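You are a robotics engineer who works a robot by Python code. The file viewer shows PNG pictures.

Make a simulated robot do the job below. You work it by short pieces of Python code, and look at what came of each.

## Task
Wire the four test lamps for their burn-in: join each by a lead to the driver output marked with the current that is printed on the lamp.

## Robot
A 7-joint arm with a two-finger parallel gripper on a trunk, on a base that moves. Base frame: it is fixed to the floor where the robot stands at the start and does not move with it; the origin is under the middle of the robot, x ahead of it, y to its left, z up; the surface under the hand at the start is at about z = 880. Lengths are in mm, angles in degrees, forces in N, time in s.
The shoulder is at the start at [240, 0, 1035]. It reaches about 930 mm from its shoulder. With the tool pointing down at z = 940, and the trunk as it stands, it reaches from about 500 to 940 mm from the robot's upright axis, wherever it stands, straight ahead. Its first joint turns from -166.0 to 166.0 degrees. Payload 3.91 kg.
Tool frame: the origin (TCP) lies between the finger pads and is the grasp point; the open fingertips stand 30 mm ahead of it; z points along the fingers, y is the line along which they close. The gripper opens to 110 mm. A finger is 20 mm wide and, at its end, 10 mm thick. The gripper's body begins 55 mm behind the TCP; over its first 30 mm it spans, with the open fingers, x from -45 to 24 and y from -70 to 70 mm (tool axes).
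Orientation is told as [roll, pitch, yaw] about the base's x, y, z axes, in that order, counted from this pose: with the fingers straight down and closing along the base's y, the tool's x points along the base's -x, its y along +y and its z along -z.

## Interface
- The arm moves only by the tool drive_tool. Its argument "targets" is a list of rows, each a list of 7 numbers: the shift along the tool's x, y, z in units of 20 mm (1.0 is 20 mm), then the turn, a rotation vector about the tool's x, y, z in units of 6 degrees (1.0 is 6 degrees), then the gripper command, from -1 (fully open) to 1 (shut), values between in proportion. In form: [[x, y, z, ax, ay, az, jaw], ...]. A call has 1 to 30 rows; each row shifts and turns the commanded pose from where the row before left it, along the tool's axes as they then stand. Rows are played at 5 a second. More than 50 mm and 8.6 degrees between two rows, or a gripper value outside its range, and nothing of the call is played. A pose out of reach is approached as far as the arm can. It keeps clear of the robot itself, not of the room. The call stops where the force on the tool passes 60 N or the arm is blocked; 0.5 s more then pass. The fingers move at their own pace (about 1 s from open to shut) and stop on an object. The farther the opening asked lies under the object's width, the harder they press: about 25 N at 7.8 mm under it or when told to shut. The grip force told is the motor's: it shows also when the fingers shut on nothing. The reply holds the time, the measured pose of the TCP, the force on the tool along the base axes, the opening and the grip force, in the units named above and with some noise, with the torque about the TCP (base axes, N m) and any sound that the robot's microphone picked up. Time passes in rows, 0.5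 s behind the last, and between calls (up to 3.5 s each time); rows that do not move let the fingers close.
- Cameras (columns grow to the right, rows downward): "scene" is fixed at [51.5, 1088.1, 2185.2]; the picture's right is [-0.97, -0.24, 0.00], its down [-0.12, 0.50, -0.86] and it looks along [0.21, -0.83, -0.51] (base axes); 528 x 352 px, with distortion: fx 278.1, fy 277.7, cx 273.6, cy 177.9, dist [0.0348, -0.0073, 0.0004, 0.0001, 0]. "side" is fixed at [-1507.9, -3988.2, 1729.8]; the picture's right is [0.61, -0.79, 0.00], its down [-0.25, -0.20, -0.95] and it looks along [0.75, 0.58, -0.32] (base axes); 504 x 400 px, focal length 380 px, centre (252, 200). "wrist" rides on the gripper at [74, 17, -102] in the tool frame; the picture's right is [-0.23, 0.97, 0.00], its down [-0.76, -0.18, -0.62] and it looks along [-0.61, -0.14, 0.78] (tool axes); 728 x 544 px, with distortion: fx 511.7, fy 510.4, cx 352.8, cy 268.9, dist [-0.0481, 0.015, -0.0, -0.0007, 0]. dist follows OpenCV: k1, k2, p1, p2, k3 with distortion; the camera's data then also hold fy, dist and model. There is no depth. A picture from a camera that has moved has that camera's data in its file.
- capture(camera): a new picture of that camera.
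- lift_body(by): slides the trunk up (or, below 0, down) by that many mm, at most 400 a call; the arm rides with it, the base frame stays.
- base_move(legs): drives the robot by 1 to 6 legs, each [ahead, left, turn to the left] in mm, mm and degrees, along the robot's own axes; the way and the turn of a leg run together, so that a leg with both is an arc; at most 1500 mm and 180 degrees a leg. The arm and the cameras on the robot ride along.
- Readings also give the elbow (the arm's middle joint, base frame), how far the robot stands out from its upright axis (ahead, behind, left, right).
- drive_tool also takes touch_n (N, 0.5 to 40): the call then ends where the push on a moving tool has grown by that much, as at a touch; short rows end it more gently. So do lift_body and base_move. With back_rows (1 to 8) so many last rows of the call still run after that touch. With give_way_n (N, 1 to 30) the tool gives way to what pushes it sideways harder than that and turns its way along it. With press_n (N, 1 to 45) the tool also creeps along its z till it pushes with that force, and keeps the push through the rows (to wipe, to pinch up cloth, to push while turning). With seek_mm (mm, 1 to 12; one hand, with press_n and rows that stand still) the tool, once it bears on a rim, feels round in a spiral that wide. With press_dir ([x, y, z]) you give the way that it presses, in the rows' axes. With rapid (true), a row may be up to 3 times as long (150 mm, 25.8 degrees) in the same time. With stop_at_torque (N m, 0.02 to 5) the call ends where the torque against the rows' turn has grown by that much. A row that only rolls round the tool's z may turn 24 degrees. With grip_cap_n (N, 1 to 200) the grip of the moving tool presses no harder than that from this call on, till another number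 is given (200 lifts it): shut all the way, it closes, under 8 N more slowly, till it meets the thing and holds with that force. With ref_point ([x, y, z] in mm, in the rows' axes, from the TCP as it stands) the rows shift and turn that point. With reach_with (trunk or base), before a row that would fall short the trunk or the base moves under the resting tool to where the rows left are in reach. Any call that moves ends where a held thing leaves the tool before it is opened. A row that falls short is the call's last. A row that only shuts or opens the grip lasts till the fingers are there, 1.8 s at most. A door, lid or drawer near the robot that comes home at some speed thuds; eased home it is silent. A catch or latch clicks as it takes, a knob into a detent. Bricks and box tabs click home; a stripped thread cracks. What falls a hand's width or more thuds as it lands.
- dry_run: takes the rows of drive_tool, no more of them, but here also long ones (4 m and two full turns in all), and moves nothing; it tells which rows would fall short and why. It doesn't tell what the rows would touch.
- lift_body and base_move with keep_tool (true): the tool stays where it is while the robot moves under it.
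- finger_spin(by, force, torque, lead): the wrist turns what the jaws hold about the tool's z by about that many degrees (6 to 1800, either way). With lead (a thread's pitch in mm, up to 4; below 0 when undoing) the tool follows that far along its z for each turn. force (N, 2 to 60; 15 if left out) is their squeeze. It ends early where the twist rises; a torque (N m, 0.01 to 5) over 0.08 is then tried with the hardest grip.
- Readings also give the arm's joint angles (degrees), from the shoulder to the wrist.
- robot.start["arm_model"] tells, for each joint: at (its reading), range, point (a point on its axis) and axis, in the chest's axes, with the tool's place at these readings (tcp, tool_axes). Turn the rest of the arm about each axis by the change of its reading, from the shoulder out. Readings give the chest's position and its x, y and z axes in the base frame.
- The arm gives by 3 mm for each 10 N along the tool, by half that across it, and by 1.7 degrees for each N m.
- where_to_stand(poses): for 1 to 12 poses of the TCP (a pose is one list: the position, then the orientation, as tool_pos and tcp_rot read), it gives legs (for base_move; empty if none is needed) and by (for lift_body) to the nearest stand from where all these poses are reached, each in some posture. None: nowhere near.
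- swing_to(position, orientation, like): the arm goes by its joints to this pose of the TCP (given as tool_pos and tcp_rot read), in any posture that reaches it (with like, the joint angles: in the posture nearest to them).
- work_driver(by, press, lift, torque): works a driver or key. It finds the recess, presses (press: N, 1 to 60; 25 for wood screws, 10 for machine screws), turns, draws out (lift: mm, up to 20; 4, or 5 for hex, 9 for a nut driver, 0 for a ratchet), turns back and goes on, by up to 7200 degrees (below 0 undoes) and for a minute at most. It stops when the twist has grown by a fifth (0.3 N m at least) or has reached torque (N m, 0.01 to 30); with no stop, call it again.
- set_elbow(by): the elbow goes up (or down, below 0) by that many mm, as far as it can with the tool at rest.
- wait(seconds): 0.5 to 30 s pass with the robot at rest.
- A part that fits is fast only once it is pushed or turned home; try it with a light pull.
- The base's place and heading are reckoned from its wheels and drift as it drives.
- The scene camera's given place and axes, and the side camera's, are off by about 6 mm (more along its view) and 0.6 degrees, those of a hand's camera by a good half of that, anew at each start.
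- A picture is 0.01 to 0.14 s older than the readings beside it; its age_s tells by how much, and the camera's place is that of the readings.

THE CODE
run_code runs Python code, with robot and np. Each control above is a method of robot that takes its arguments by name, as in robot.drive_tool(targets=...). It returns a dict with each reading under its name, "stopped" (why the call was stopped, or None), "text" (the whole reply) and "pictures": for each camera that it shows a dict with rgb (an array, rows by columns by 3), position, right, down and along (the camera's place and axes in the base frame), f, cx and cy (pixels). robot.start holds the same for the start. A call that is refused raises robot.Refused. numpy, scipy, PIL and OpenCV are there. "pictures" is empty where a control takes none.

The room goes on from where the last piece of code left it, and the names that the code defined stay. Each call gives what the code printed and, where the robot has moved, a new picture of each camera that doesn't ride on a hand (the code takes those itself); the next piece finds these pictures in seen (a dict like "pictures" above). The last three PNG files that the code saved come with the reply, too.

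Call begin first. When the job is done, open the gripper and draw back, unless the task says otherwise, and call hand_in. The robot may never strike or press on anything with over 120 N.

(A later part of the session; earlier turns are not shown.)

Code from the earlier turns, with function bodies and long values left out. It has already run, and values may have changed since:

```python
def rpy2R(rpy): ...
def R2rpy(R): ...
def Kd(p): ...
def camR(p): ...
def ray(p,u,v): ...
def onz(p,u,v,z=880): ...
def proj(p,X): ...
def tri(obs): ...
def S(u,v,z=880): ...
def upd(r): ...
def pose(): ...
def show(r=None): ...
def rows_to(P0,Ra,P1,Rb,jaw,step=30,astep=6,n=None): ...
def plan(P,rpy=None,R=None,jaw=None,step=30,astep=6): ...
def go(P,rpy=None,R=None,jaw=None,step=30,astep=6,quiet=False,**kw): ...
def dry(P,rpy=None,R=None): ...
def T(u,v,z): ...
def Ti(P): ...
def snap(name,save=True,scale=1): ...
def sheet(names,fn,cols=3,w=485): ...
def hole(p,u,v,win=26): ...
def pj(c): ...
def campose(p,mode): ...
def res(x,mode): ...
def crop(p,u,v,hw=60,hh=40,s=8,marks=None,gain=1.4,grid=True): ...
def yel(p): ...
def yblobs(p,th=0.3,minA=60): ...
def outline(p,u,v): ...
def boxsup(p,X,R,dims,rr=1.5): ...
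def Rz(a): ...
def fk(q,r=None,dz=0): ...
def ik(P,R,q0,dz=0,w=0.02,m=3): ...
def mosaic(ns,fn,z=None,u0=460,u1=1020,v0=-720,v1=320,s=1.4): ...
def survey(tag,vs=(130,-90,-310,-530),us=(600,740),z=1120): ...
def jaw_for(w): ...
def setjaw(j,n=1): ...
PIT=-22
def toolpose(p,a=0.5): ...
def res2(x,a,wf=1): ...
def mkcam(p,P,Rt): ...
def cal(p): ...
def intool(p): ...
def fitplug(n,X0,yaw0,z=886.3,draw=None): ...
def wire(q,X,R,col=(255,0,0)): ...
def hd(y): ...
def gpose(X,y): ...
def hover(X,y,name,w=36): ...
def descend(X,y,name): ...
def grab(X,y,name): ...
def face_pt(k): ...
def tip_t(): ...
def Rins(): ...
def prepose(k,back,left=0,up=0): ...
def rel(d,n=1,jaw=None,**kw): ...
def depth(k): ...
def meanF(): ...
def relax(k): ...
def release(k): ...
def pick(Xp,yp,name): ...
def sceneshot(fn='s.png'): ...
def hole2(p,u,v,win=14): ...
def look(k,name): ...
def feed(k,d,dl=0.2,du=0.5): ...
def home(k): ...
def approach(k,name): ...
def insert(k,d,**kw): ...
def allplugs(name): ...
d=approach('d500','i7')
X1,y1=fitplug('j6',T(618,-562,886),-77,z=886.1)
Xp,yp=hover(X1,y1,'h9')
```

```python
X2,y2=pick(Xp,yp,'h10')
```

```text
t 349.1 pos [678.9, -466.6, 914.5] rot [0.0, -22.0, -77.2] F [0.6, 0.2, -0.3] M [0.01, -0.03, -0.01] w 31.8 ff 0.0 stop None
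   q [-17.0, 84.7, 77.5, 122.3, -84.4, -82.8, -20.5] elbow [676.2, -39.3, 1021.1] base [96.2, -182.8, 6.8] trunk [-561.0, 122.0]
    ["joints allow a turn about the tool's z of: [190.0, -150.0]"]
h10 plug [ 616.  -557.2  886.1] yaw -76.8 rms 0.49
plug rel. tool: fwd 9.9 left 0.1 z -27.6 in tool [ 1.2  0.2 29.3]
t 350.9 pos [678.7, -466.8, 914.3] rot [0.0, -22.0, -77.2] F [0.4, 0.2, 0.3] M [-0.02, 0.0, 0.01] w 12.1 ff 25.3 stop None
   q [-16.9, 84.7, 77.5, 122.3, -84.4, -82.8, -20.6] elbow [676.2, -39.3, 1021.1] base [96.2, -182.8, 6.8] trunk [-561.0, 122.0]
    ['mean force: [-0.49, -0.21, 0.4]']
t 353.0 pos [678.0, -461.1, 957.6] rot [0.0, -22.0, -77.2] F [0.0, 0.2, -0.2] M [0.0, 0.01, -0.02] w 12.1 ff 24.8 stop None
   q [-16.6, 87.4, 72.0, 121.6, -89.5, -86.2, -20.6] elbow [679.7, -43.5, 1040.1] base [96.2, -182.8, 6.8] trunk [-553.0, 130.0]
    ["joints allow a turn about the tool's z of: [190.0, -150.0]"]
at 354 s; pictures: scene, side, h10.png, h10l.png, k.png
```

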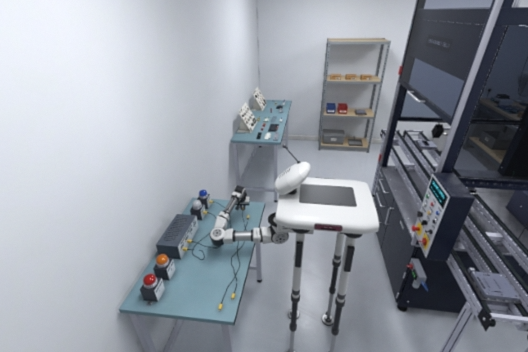

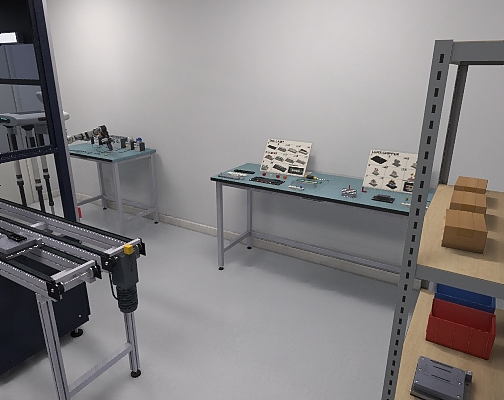

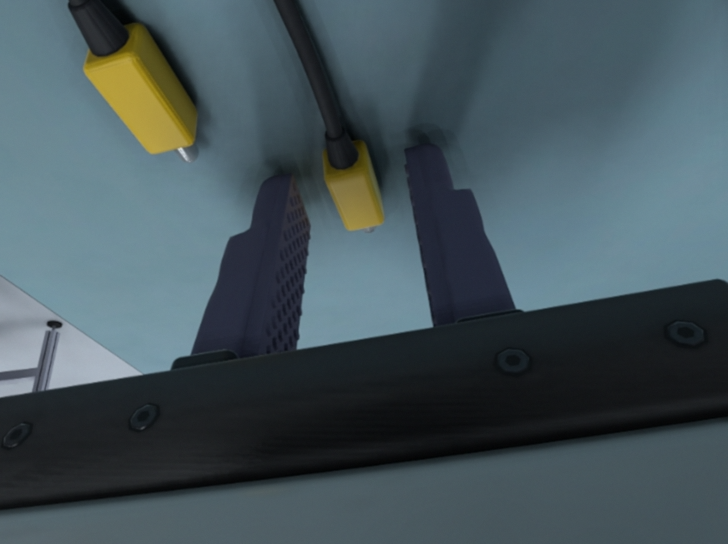

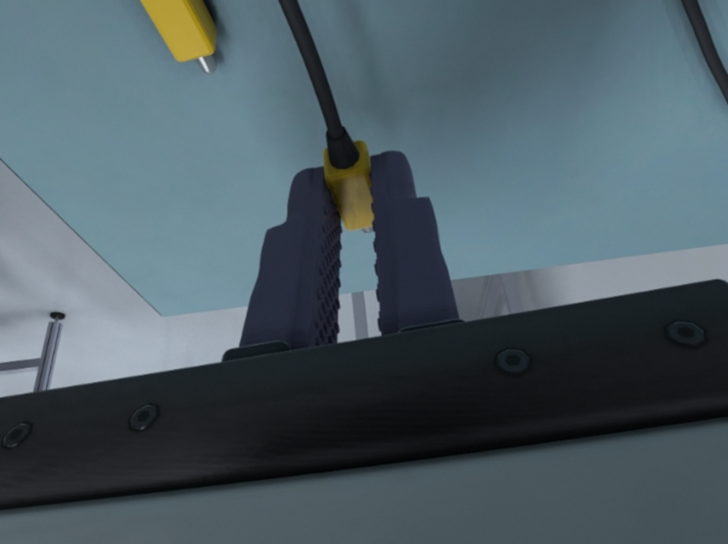

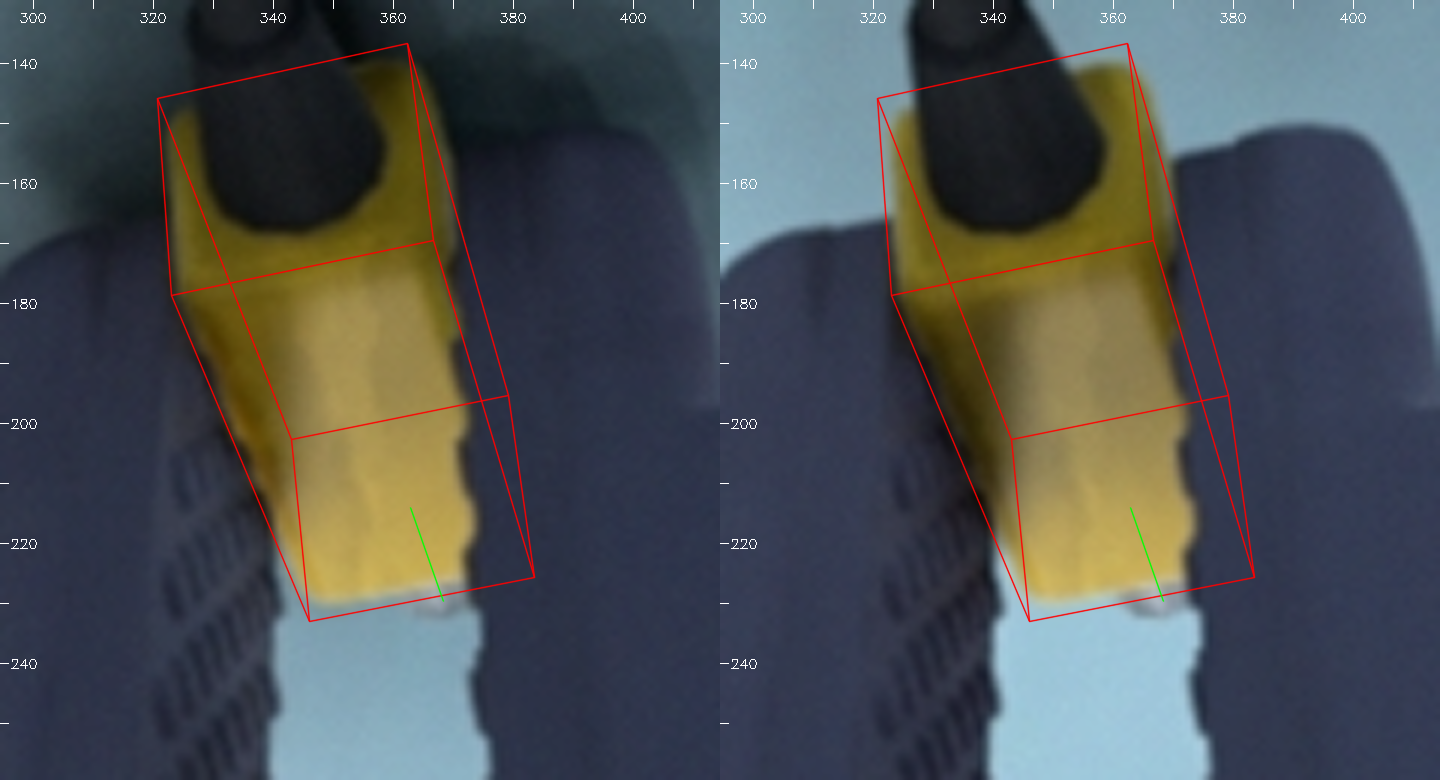

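```python
go(T(680,-490,990),[0,PIT,-55],step=12,astep=5,quiet=True)
go(T(760,-385,995),[0,PIT,-28],step=12,astep=5,quiet=True)
go(T(795,-285,985),[0,PIT,-3],step=12,astep=5,quiet=True)
d=approach('d700','i8'); sceneshot()
```

```text
t 361.9 pos [835.2, -144.5, 957.5] rot [0.1, -22.3, 6.8] F [-0.4, -0.1, -0.3] M [-0.01, -0.03, -0.02] w 12.2 ff 25.1 stop None
   q [-50.0, 87.9, 72.6, 117.1, -75.5, -97.1, -63.3] elbow [558.7, 128.2, 1044.8] base [96.2, -182.8, 6.8] trunk [-553.0, 130.0]
    ["joints allow a turn about the tool's z of: [230.0, -110.0]"]
t 364.1 pos [879.4, -139.3, 952.0] rot [0.0, -22.2, 6.8] F [0.8, -0.2, -1.0] M [0.01, 0.0, -0.02] w 12.2 ff 24.6 stop None
   q [-46.5, 87.5, 73.7, 108.7, -73.3, -95.2, -58.4] elbow [575.6, 117.6, 1039.6] base [96.2, -182.8, 6.8] trunk [-561.0, 122.0]
    ["joints allow a turn about the tool's z of: [230.0, -120.0]"]
hole px [362.6 251.  184.1] hole-tip: fwd 12.4 left -4.6 up 0.1  vs map [-0.  -0.1  0.1] model tip px [368.4 229.7]
at 365 s; pictures: scene, side, i8.png, k.png, s.png
```

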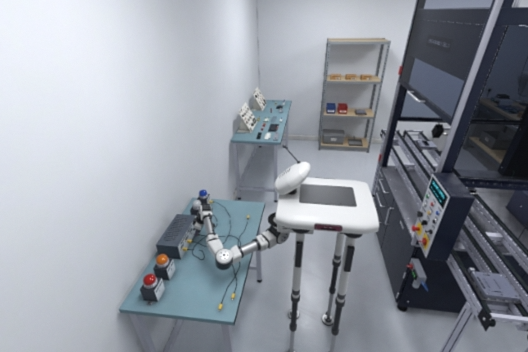

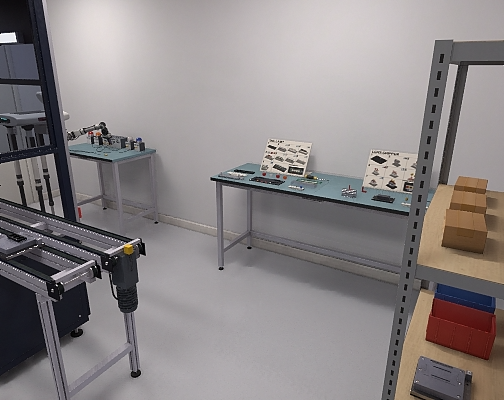

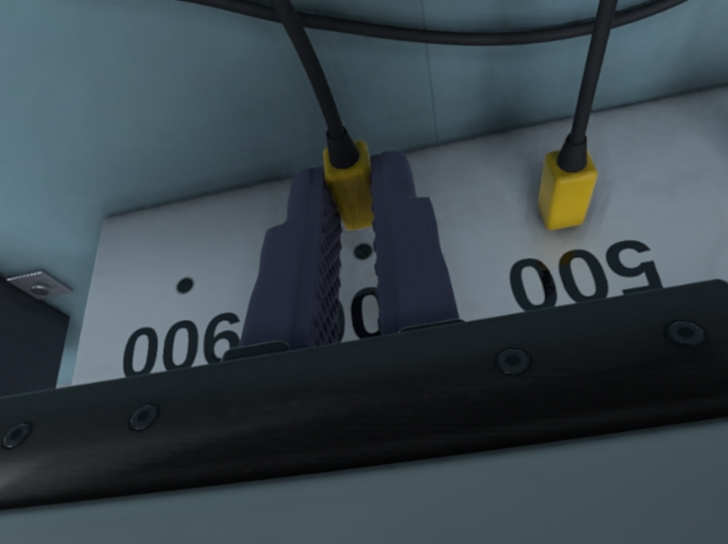

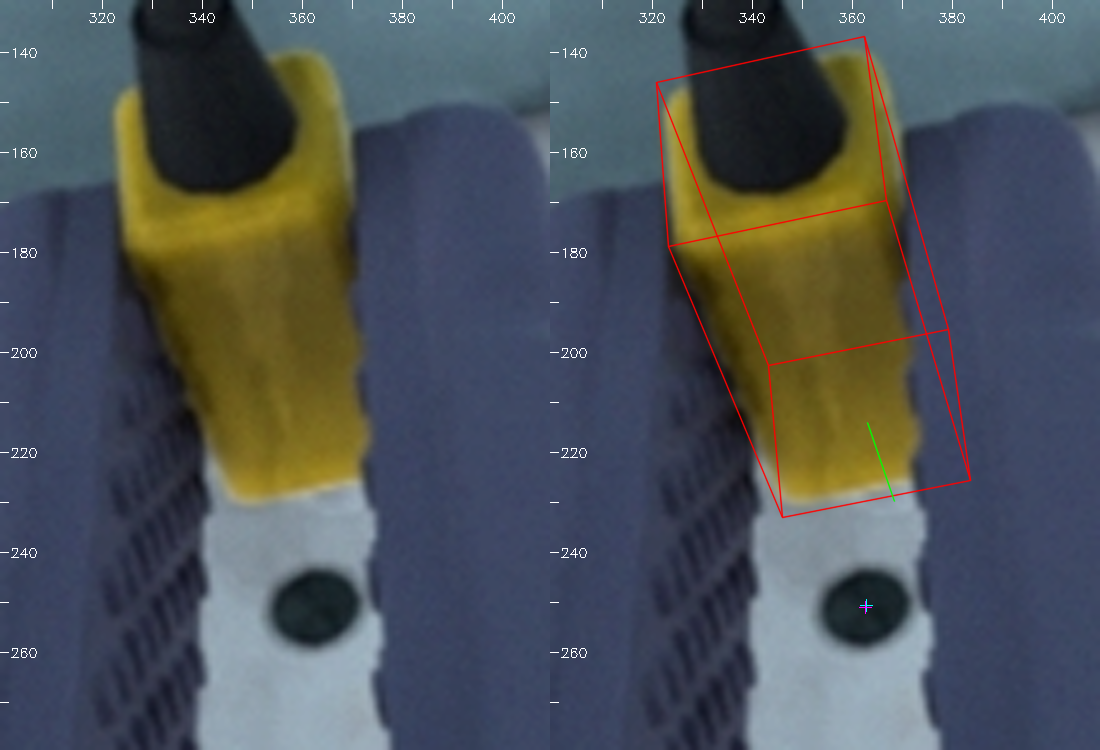

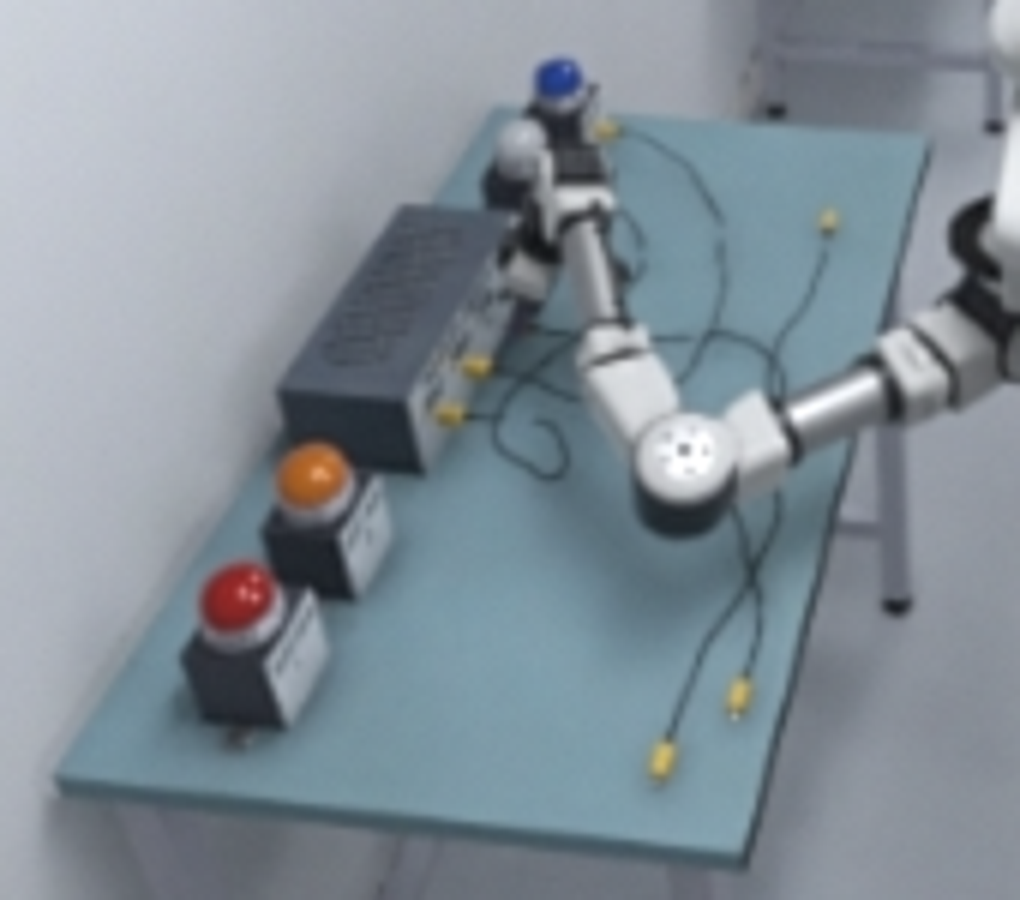

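```python
insert('d700',d)
```

```text
tip rel. socket: in -4.1 left 1.5 up 0.6 | F fwd -0.1 left -0.1 up -0.4 | stop:  []
tip rel. socket: in 3.6 left 0.2 up 0.4 | F fwd -1.1 left 0.0 up -1.0 | stop: stopped in row 13: the force on the tool []
tip rel. socket: in 8.6 left 0.5 up 0.8 | F fwd -14.6 left -0.1 up -1.2 | stop:  ['heard: snap']
snap True depth 8.6
tip rel. socket: in 8.9 left 1.0 up 0.6 | F fwd -4.1 left -2.8 up 1.0 | stop:  []
tip rel. socket: in 8.6 left 0.6 up 0.5 | F fwd -2.4 left -0.6 up -0.6 | stop:  []
tip rel. socket: in 8.6 left 0.7 up 0.5 | F fwd -0.1 left -1.0 up -0.7 | stop:  []
w 30.0 [0.2, 0.1, -0.4]
t 380.5 pos [854.9, -145.8, 1019.6] rot [0.1, -22.0, 6.6] F [-0.5, 0.3, -0.3] M [0.03, 0.02, 0.0] w 30.0 ff 0.1 stop None
   q [-46.8, 95.8, 67.9, 108.8, -83.0, -98.7, -60.3] elbow [570.7, 114.4, 1085.0] base [96.2, -182.8, 6.8] trunk [-552.0, 130.0]
    ["joints allow a turn about the tool's z of: [230.0, -110.0]"]
at 381 s; pictures: scene, side, k.png, done_d700.png
```

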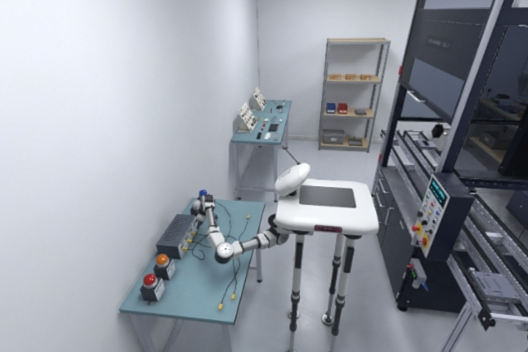

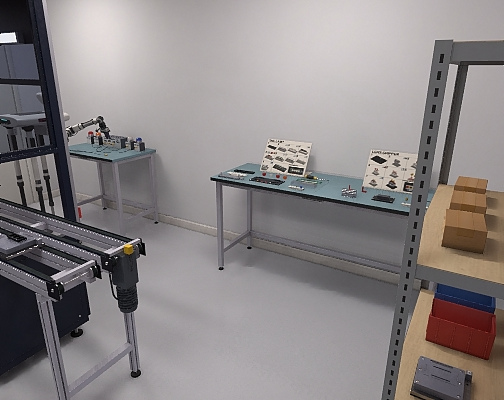

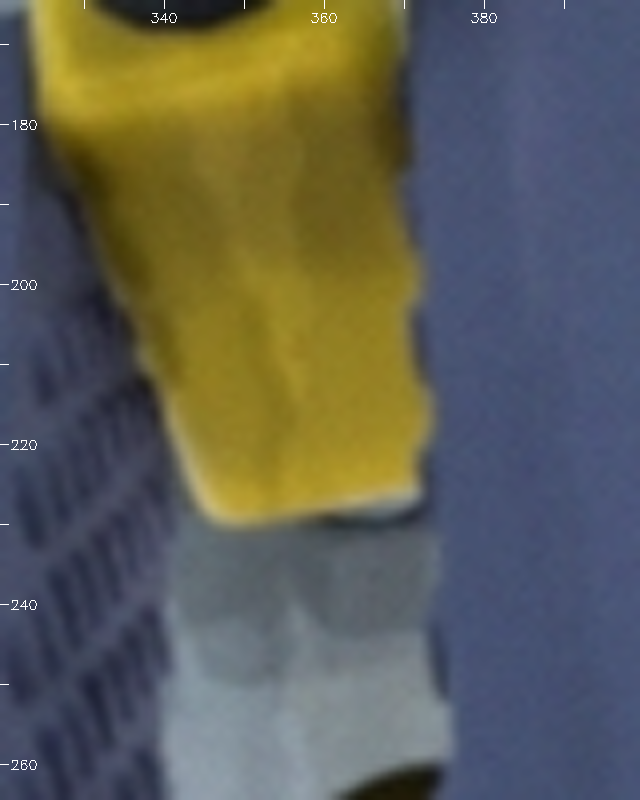

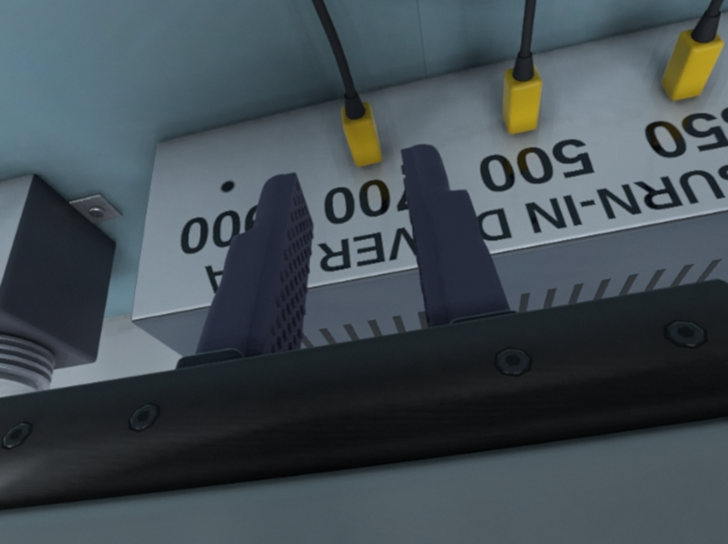

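```python
go(T(740,-260,1060),[0,-10,15],jaw=-1,quiet=True)
ns=survey('m3',us=(670,550),vs=(130,-70,-270,-470),z=1080)
go(T(560,100,1020),[0,-5,70],quiet=True); snap('j7'); allplugs('j7'); show()
mosaic(ns+['j7'],'m3.png')
```

```text
blob px 490 84 1739 [519.2 156.5 886. ]
  blob px 470 220 1085 [570.  220.3 886. ]
t 402.7 pos [543.4, 171.1, 1021.5] rot [-0.2, -4.9, 70.1] F [0.4, 0.6, 0.3] M [-0.01, -0.02, -0.02] w 109.6 ff 0.0 stop None
   q [-116.0, 109.2, 68.9, 121.2, -112.9, -95.2, -73.2] elbow [181.6, 146.8, 1163.1] base [96.2, -182.8, 6.8] trunk [-552.0, 130.0]
    ['mean force: [0.05, 0.41, 0.31]']
at 403 s; pictures: scene, side, j7.png, m3.png
```

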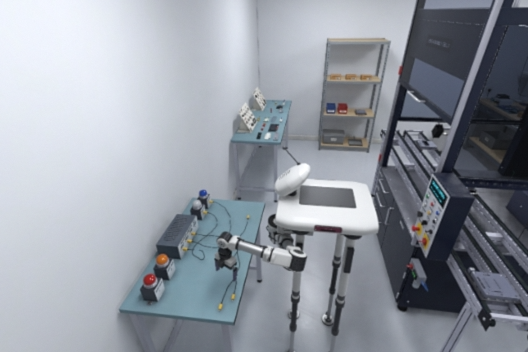

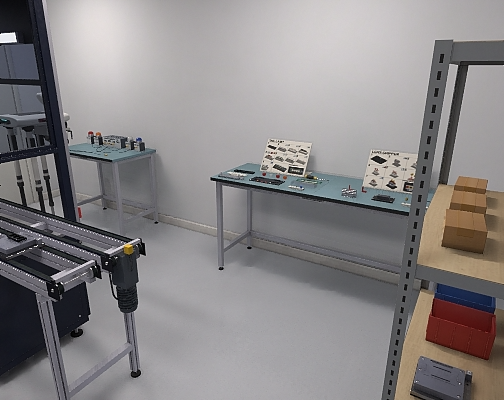

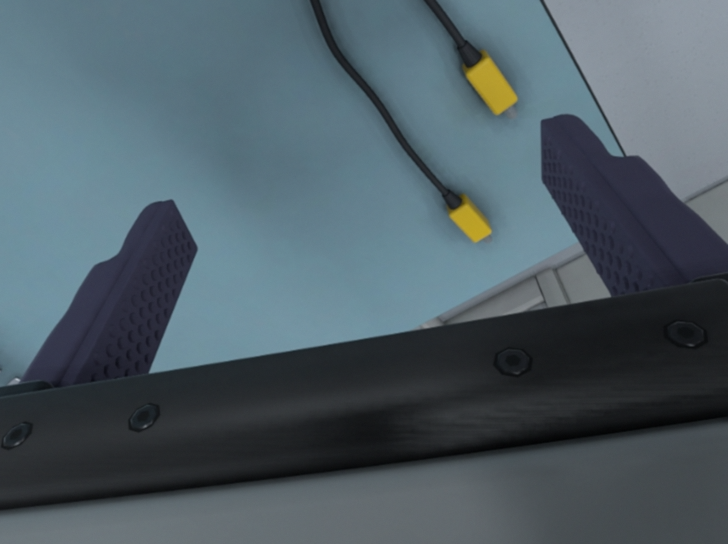

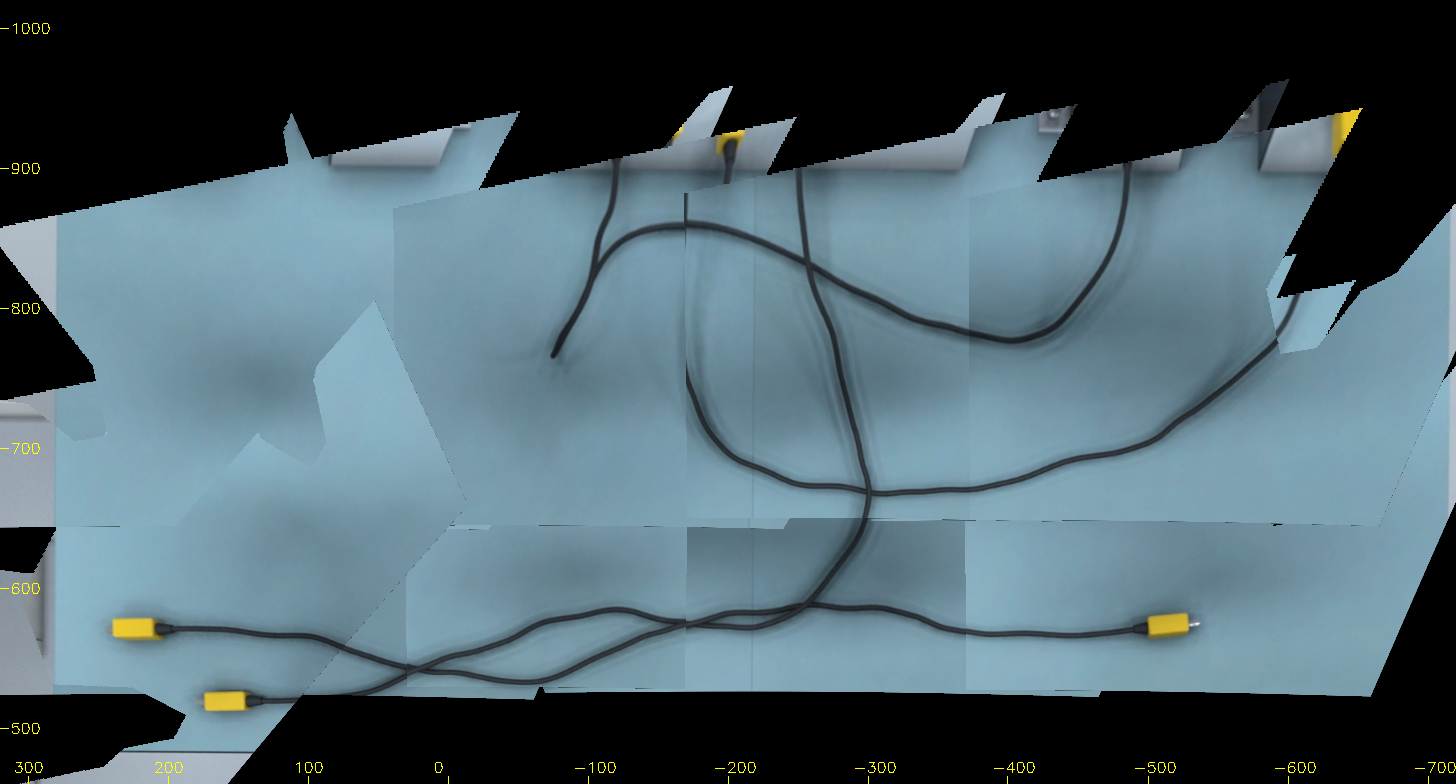

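```python
X1,y1=fitplug('j7',T(519,156,886),97,z=886.1)
dry(gpose(X1,y1),[0,PIT,y1])
Xp,yp=hover(X1,y1,'h11')
X2,y2=pick(Xp,yp,'h12')
```

```text
j7 plug [519.1 155.6 886.1] yaw 98.3 rms 0.35
would fall short: row 5 (row 5: the arm would meet the robot's body; short by 25.0 mm and 7.0 degrees; another posture of the arm reaches the last pose; with reach_with the robot looks for a place from which the rows are in reach)
t 406.5 pos [497.5, 194.9, 939.6] rot [-0.1, -21.9, 98.4] F [-0.2, 0.3, -0.7] M [0.0, 0.01, 0.02] w 36.4 ff 0.1 stop None
   q [-117.3, 90.2, 71.7, 135.5, -81.7, -109.5, -105.1] elbow [156.7, 165.3, 1042.7] base [96.2, -182.8, 6.8] trunk [-552.0, 130.0]
    ["joints allow a turn about the tool's z of: [0.0, -60.0]"]
h11 plug [518.8 154.7 886.3] yaw 98.4 rms 0.3
t 410.0 pos [495.7, 208.7, 912.0] rot [0.0, -22.0, 98.3] F [0.2, -0.9, 0.5] M [0.04, 0.02, 0.0] w 32.4 ff 0.1 stop None
   q [-117.0, 84.2, 73.3, 134.6, -75.3, -111.9, -101.8] elbow [161.1, 163.3, 998.9] base [96.2, -182.8, 6.8] trunk [-545.0, 137.0]
    ["joints allow a turn about the tool's z of: [10.0, -70.0]"]
h12 plug [518.5 154.9 886.1] yaw 98.4 rms 0.29
plug rel. tool: fwd 9.6 left -0.5 z -26.2 in tool [ 0.9 -0.4 27.8]
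t 411.7 pos [495.7, 208.6, 912.2] rot [-0.1, -22.0, 98.3] F [0.3, 0.1, 0.1] M [0.01, 0.02, 0.01] w 11.7 ff 24.6 stop None
   q [-117.0, 84.2, 73.2, 134.6, -75.3, -111.9, -101.8] elbow [161.1, 163.3, 998.9] base [96.2, -182.8, 6.8] trunk [-540.0, 142.0]
    ['mean force: [-0.46, 0.09, 0.32]']
t 413.9 pos [497.4, 204.4, 957.8] rot [-0.1, -22.0, 98.3] F [-0.3, -0.1, -0.3] M [-0.01, -0.01, -0.03] w 11.7 ff 24.8 stop None
   q [-116.9, 88.4, 70.8, 134.2, -80.3, -111.1, -103.1] elbow [163.3, 165.6, 1047.8] base [96.2, -182.8, 6.8] trunk [-548.0, 134.0]
    ["joints allow a turn about the tool's z of: [10.0, -70.0]"]
at 414 s; pictures: scene, side, h12.png, h12l.png, k.png
```

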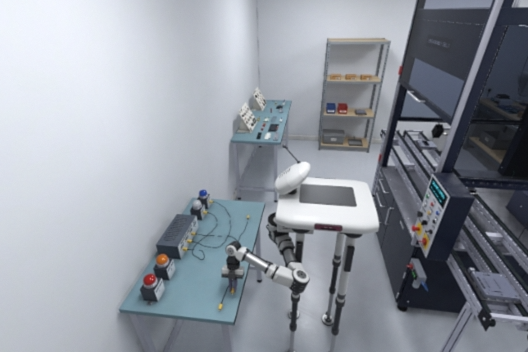

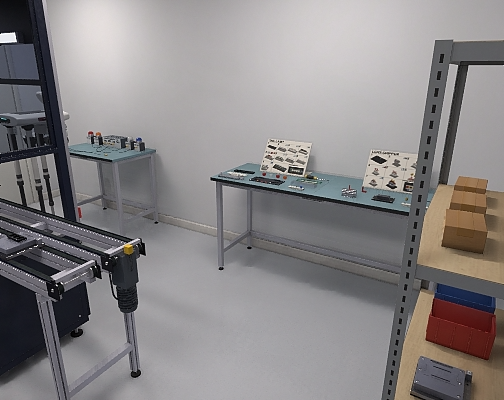

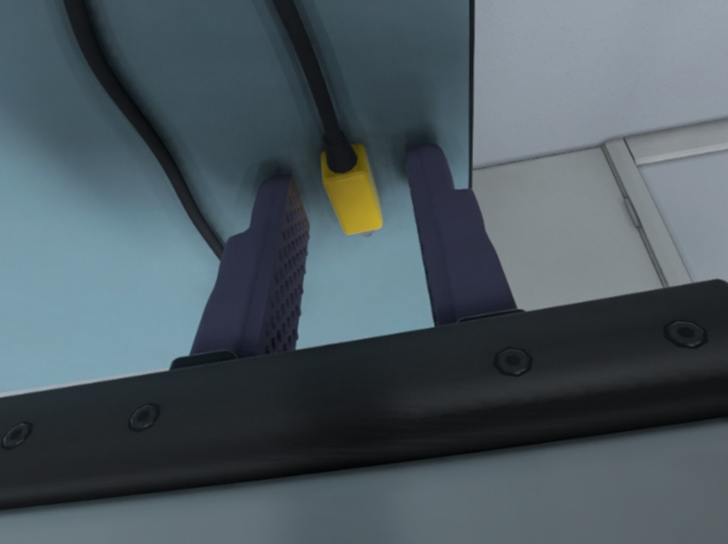

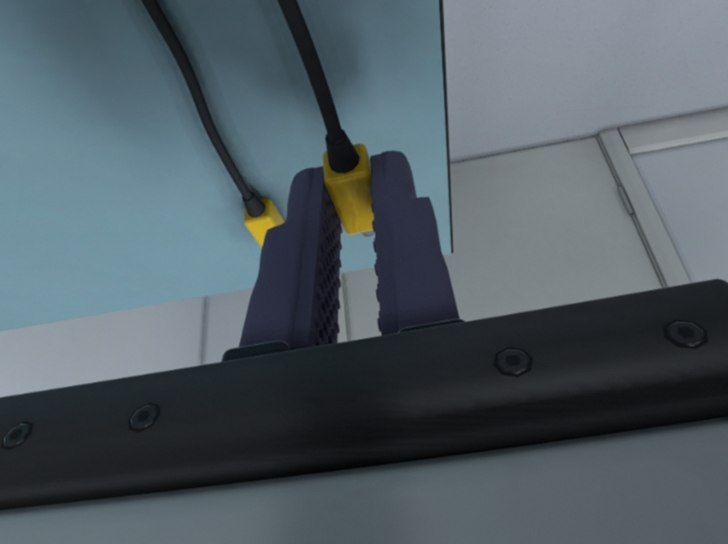

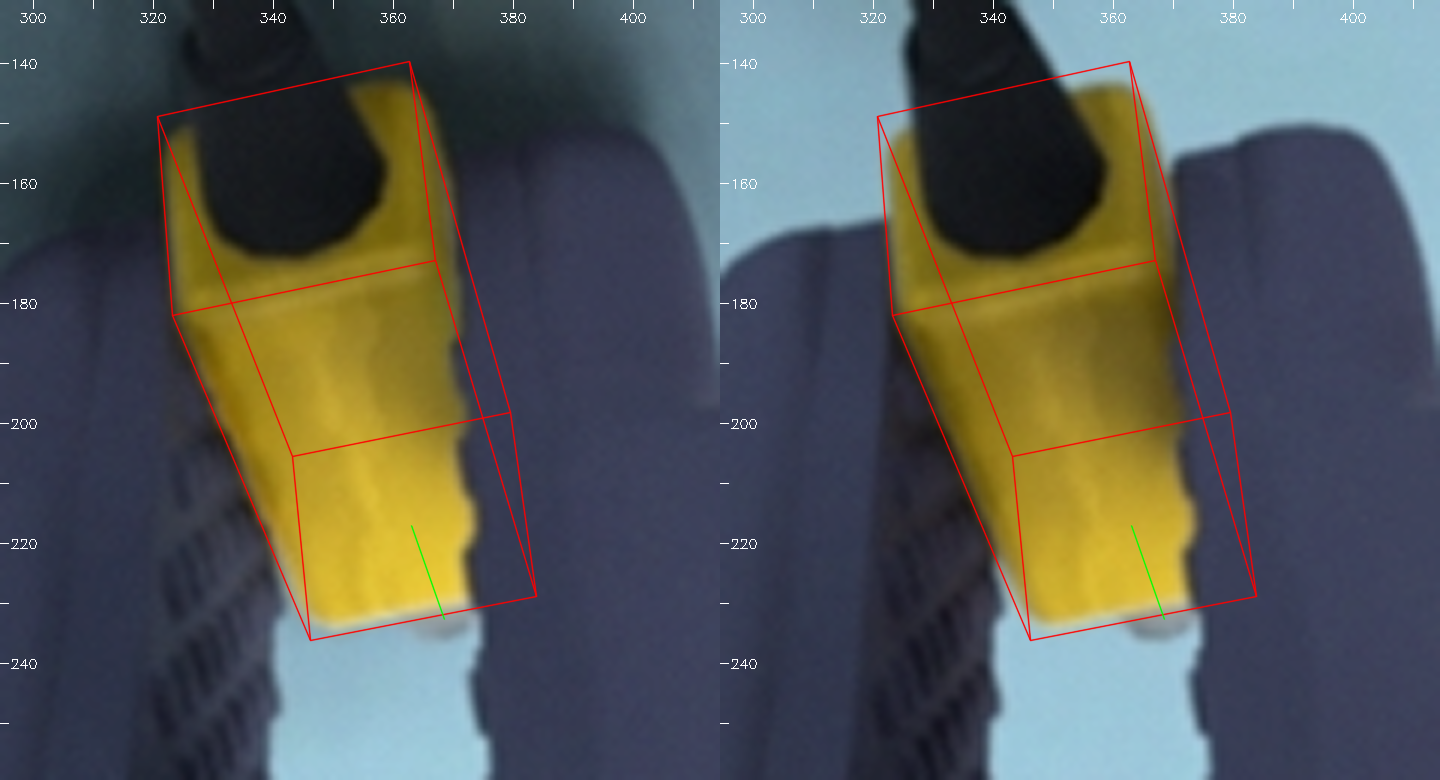

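```python
ok=True
for P,y in [(T(600,135,975),85),(T(700,135,980),60),(T(775,160,975),30)]:
    r=go(P,[0,PIT,y],step=10,astep=4,touch_n=4)
    if r['stopped']: ok=False; break
sceneshot(); snap('j8')
```

```text
t 418.1 pos [579.0, 206.8, 973.1] rot [0.4, -22.0, 85.1] F [0.7, 0.5, 0.5] M [0.0, 0.03, 0.02] w 11.7 ff 24.9 stop None
   q [-108.0, 101.1, 75.6, 126.0, -85.5, -97.9, -95.9] elbow [219.6, 178.1, 1124.2] base [96.2, -182.8, 6.8] trunk [-561.0, 121.0]
    ["joints allow a turn about the tool's z of: [260.0, -80.0]"]
t 422.7 pos [677.5, 222.4, 980.6] rot [-0.3, -22.2, 60.0] F [-0.4, 0.1, 0.1] M [0.02, -0.01, 0.0] w 11.7 ff 25.2 stop None
   q [-97.0, 99.2, 77.0, 114.3, -82.7, -90.5, -70.8] elbow [282.7, 199.9, 1111.9] base [96.2, -182.8, 6.8] trunk [-561.0, 121.0]
    ["joints allow a turn about the tool's z of: [240.0, -100.0]"]
t 426.4 pos [748.3, 256.3, 975.3] rot [-0.1, -21.9, 30.3] F [-0.2, -0.6, -0.5] M [0.0, 0.0, -0.02] w 11.8 ff 25.1 stop None
   q [-89.6, 95.9, 77.5, 98.8, -85.7, -83.0, -33.7] elbow [328.0, 204.9, 1090.6] base [96.2, -182.8, 6.8] trunk [-561.0, 121.0]
    ["joints allow a turn about the tool's z of: [200.0, -140.0]"]
at 427 s; pictures: scene, side, s.png, j8.png
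```

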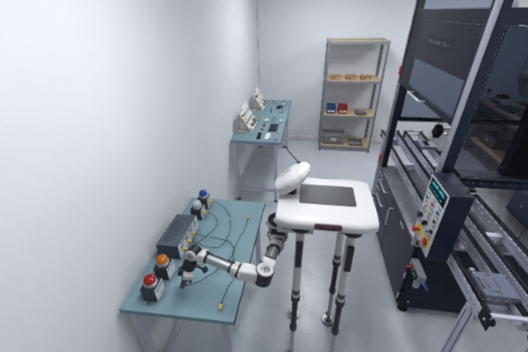

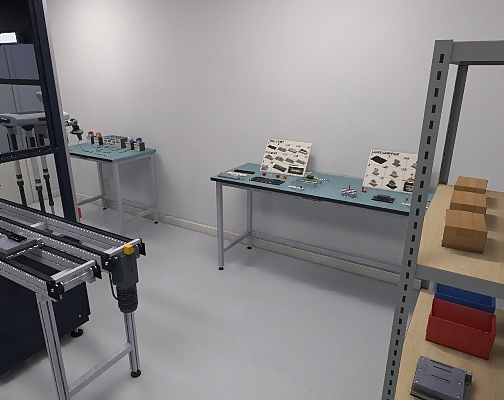

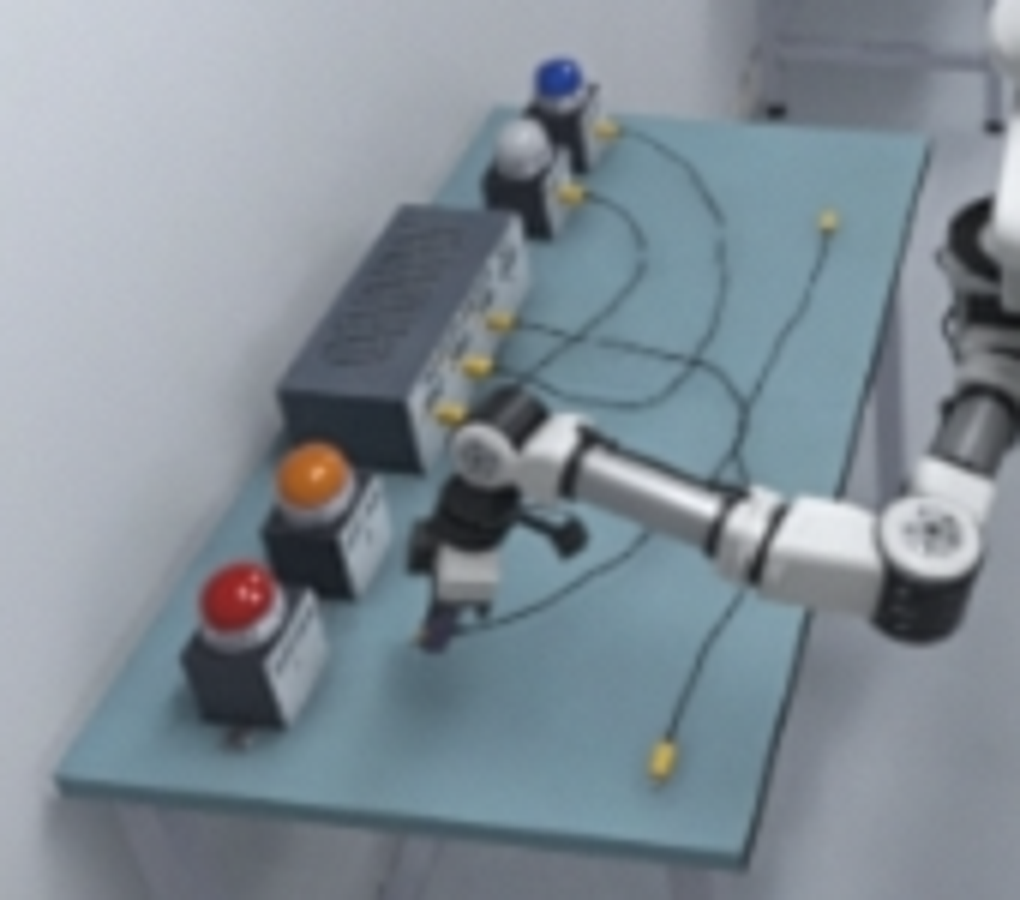

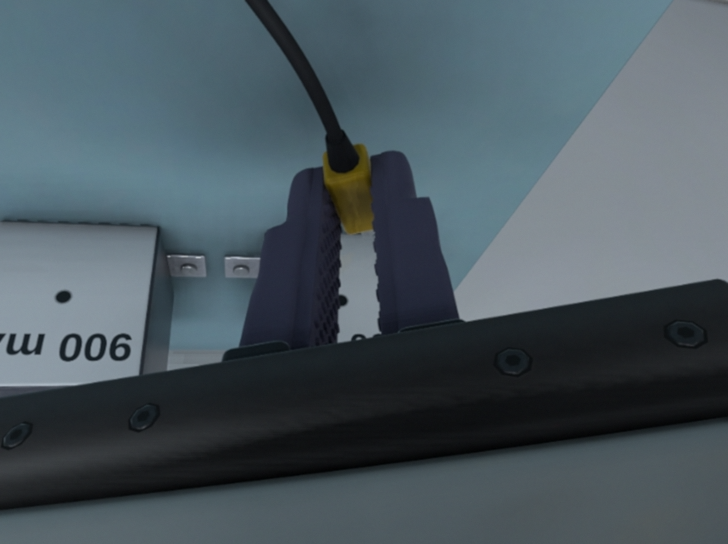

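```python
def approach(k,name):
    P,R=prepose(k,55,5,8); r=go(P,R=R,step=8,astep=4,touch_n=4)
    if r['stopped']: return
    P,R=prepose(k,12,5,0); r=go(P,R=R,step=6,touch_n=4)
    return look(k,name)
d=approach('red','i9'); sceneshot()
```

```text
t 429.5 pos [783.8, 287.3, 958.7] rot [0.2, -21.7, 6.6] F [0.1, -0.7, 0.6] M [0.04, 0.01, 0.01] w 11.8 ff 24.7 stop None
   q [-84.0, 91.9, 77.0, 84.7, -90.2, -81.3, -0.8] elbow [362.5, 206.2, 1069.6] base [96.2, -182.8, 6.8] trunk [-561.0, 121.0]
    ["joints allow a turn about the tool's z of: [170.0, -170.0]"]
t 431.9 pos [828.5, 294.0, 950.6] rot [0.2, -22.2, 6.7] F [-0.9, 0.2, -0.2] M [-0.02, -0.05, 0.0] w 11.8 ff 24.9 stop None
   q [-76.9, 91.2, 77.4, 75.9, -88.4, -80.3, 1.2] elbow [406.3, 200.1, 1062.2] base [96.2, -182.8, 6.8] trunk [-561.0, 121.0]
    ["joints allow a turn about the tool's z of: [170.0, -170.0]"]
hole px [359.7 254.2 187.9] hole-tip: fwd 11.2 left -5.5 up 0.8  vs map [-0.  -0.3  0.4] model tip px [368.6 232.7]
at 433 s; pictures: scene, side, i9.png, k.png, s.png
```

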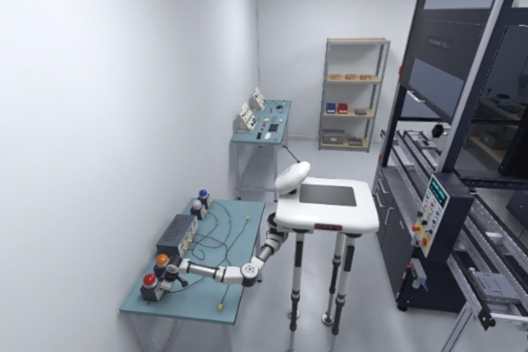

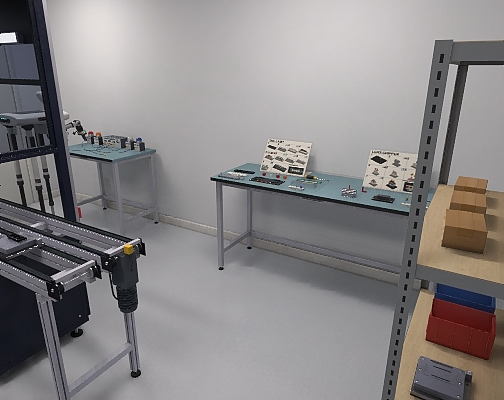

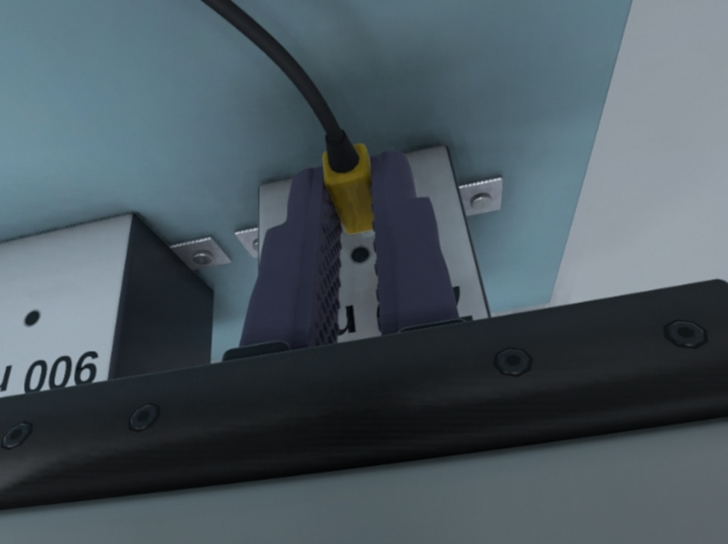

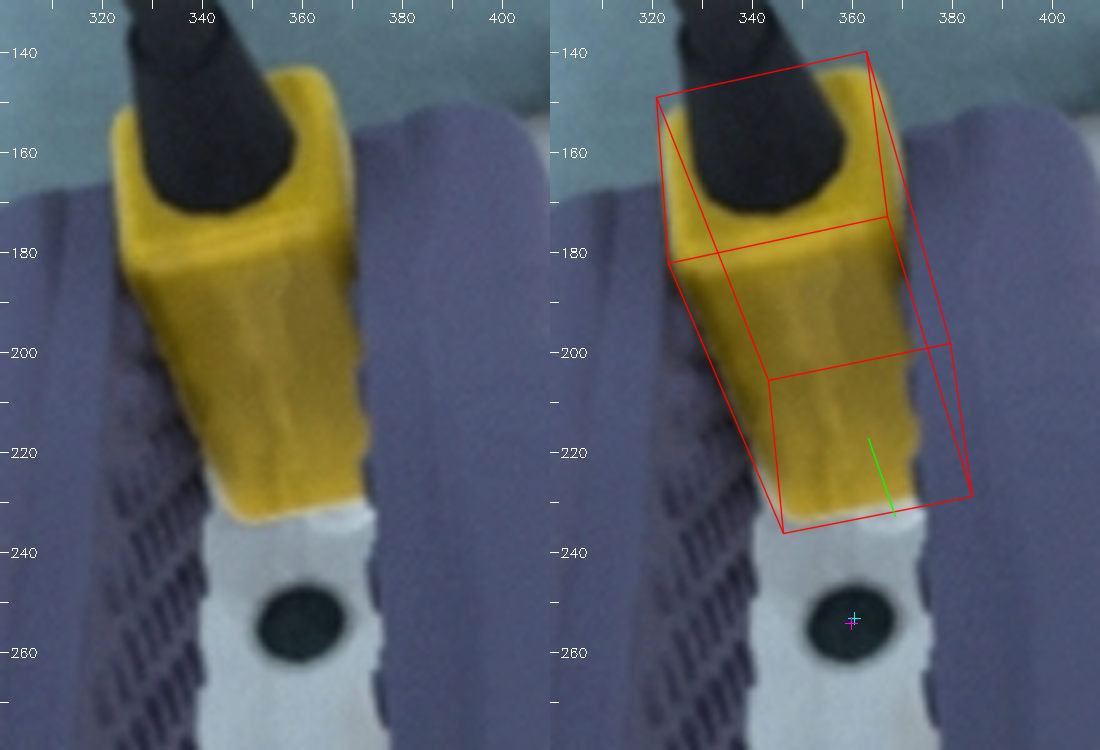

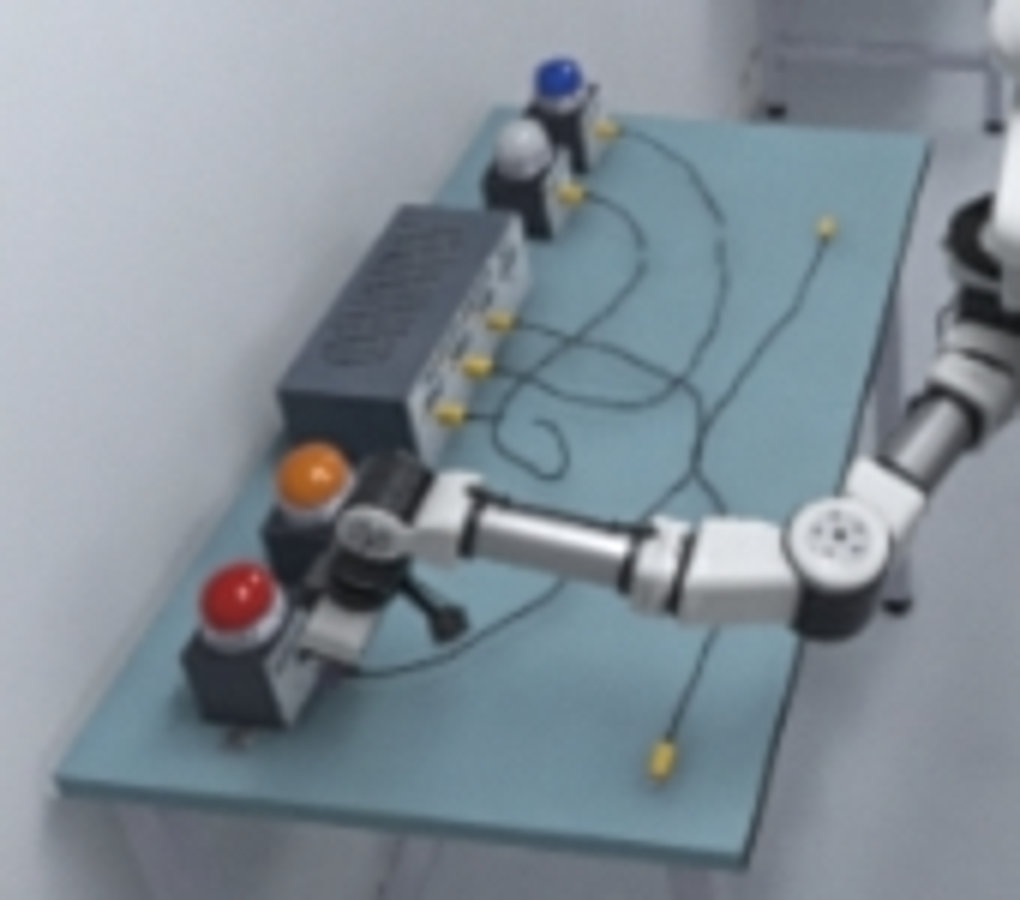

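```python
insert('red',d,du=0.3)
```

```text
tip rel. socket: in -5.9 left 0.4 up 1.7 | F fwd -0.2 left 0.4 up -0.5 | stop:  []
tip rel. socket: in 3.4 left 0.1 up 0.3 | F fwd 1.9 left -0.4 up -0.5 | stop: stopped in row 13: the force on the tool []
tip rel. socket: in 9.6 left -0.3 up 0.1 | F fwd -11.7 left -1.6 up -2.3 | stop:  ['heard: snap']
snap True depth 9.6
tip rel. socket: in 9.4 left -0.3 up 0.3 | F fwd -3.9 left 0.7 up -0.8 | stop:  []
tip rel. socket: in 9.6 left -0.5 up 0.2 | F fwd -0.5 left 2.1 up -1.3 | stop:  []
tip rel. socket: in 9.6 left -0.6 up 0.3 | F fwd -0.2 left 1.9 up -0.5 | stop:  []
tip rel. socket: in 9.6 left -0.6 up 0.3 | F fwd -0.4 left 1.3 up -0.2 | stop:  []
w 29.5 [0.5, 1.2, -0.3]
t 448.8 pos [804.6, 285.1, 1017.2] rot [0.2, -22.2, 6.7] F [-0.3, 0.2, -1.1] M [-0.01, 0.05, -0.04] w 29.5 ff 0.0 stop None
   q [-79.4, 97.4, 73.5, 77.8, -93.8, -85.4, 0.1] elbow [392.0, 201.0, 1097.8] base [96.2, -182.8, 6.8] trunk [-554.0, 128.0]
    ["joints allow a turn about the tool's z of: [170.0, -170.0]"]
at 449 s; pictures: scene, side, k.png, done_red.png
```

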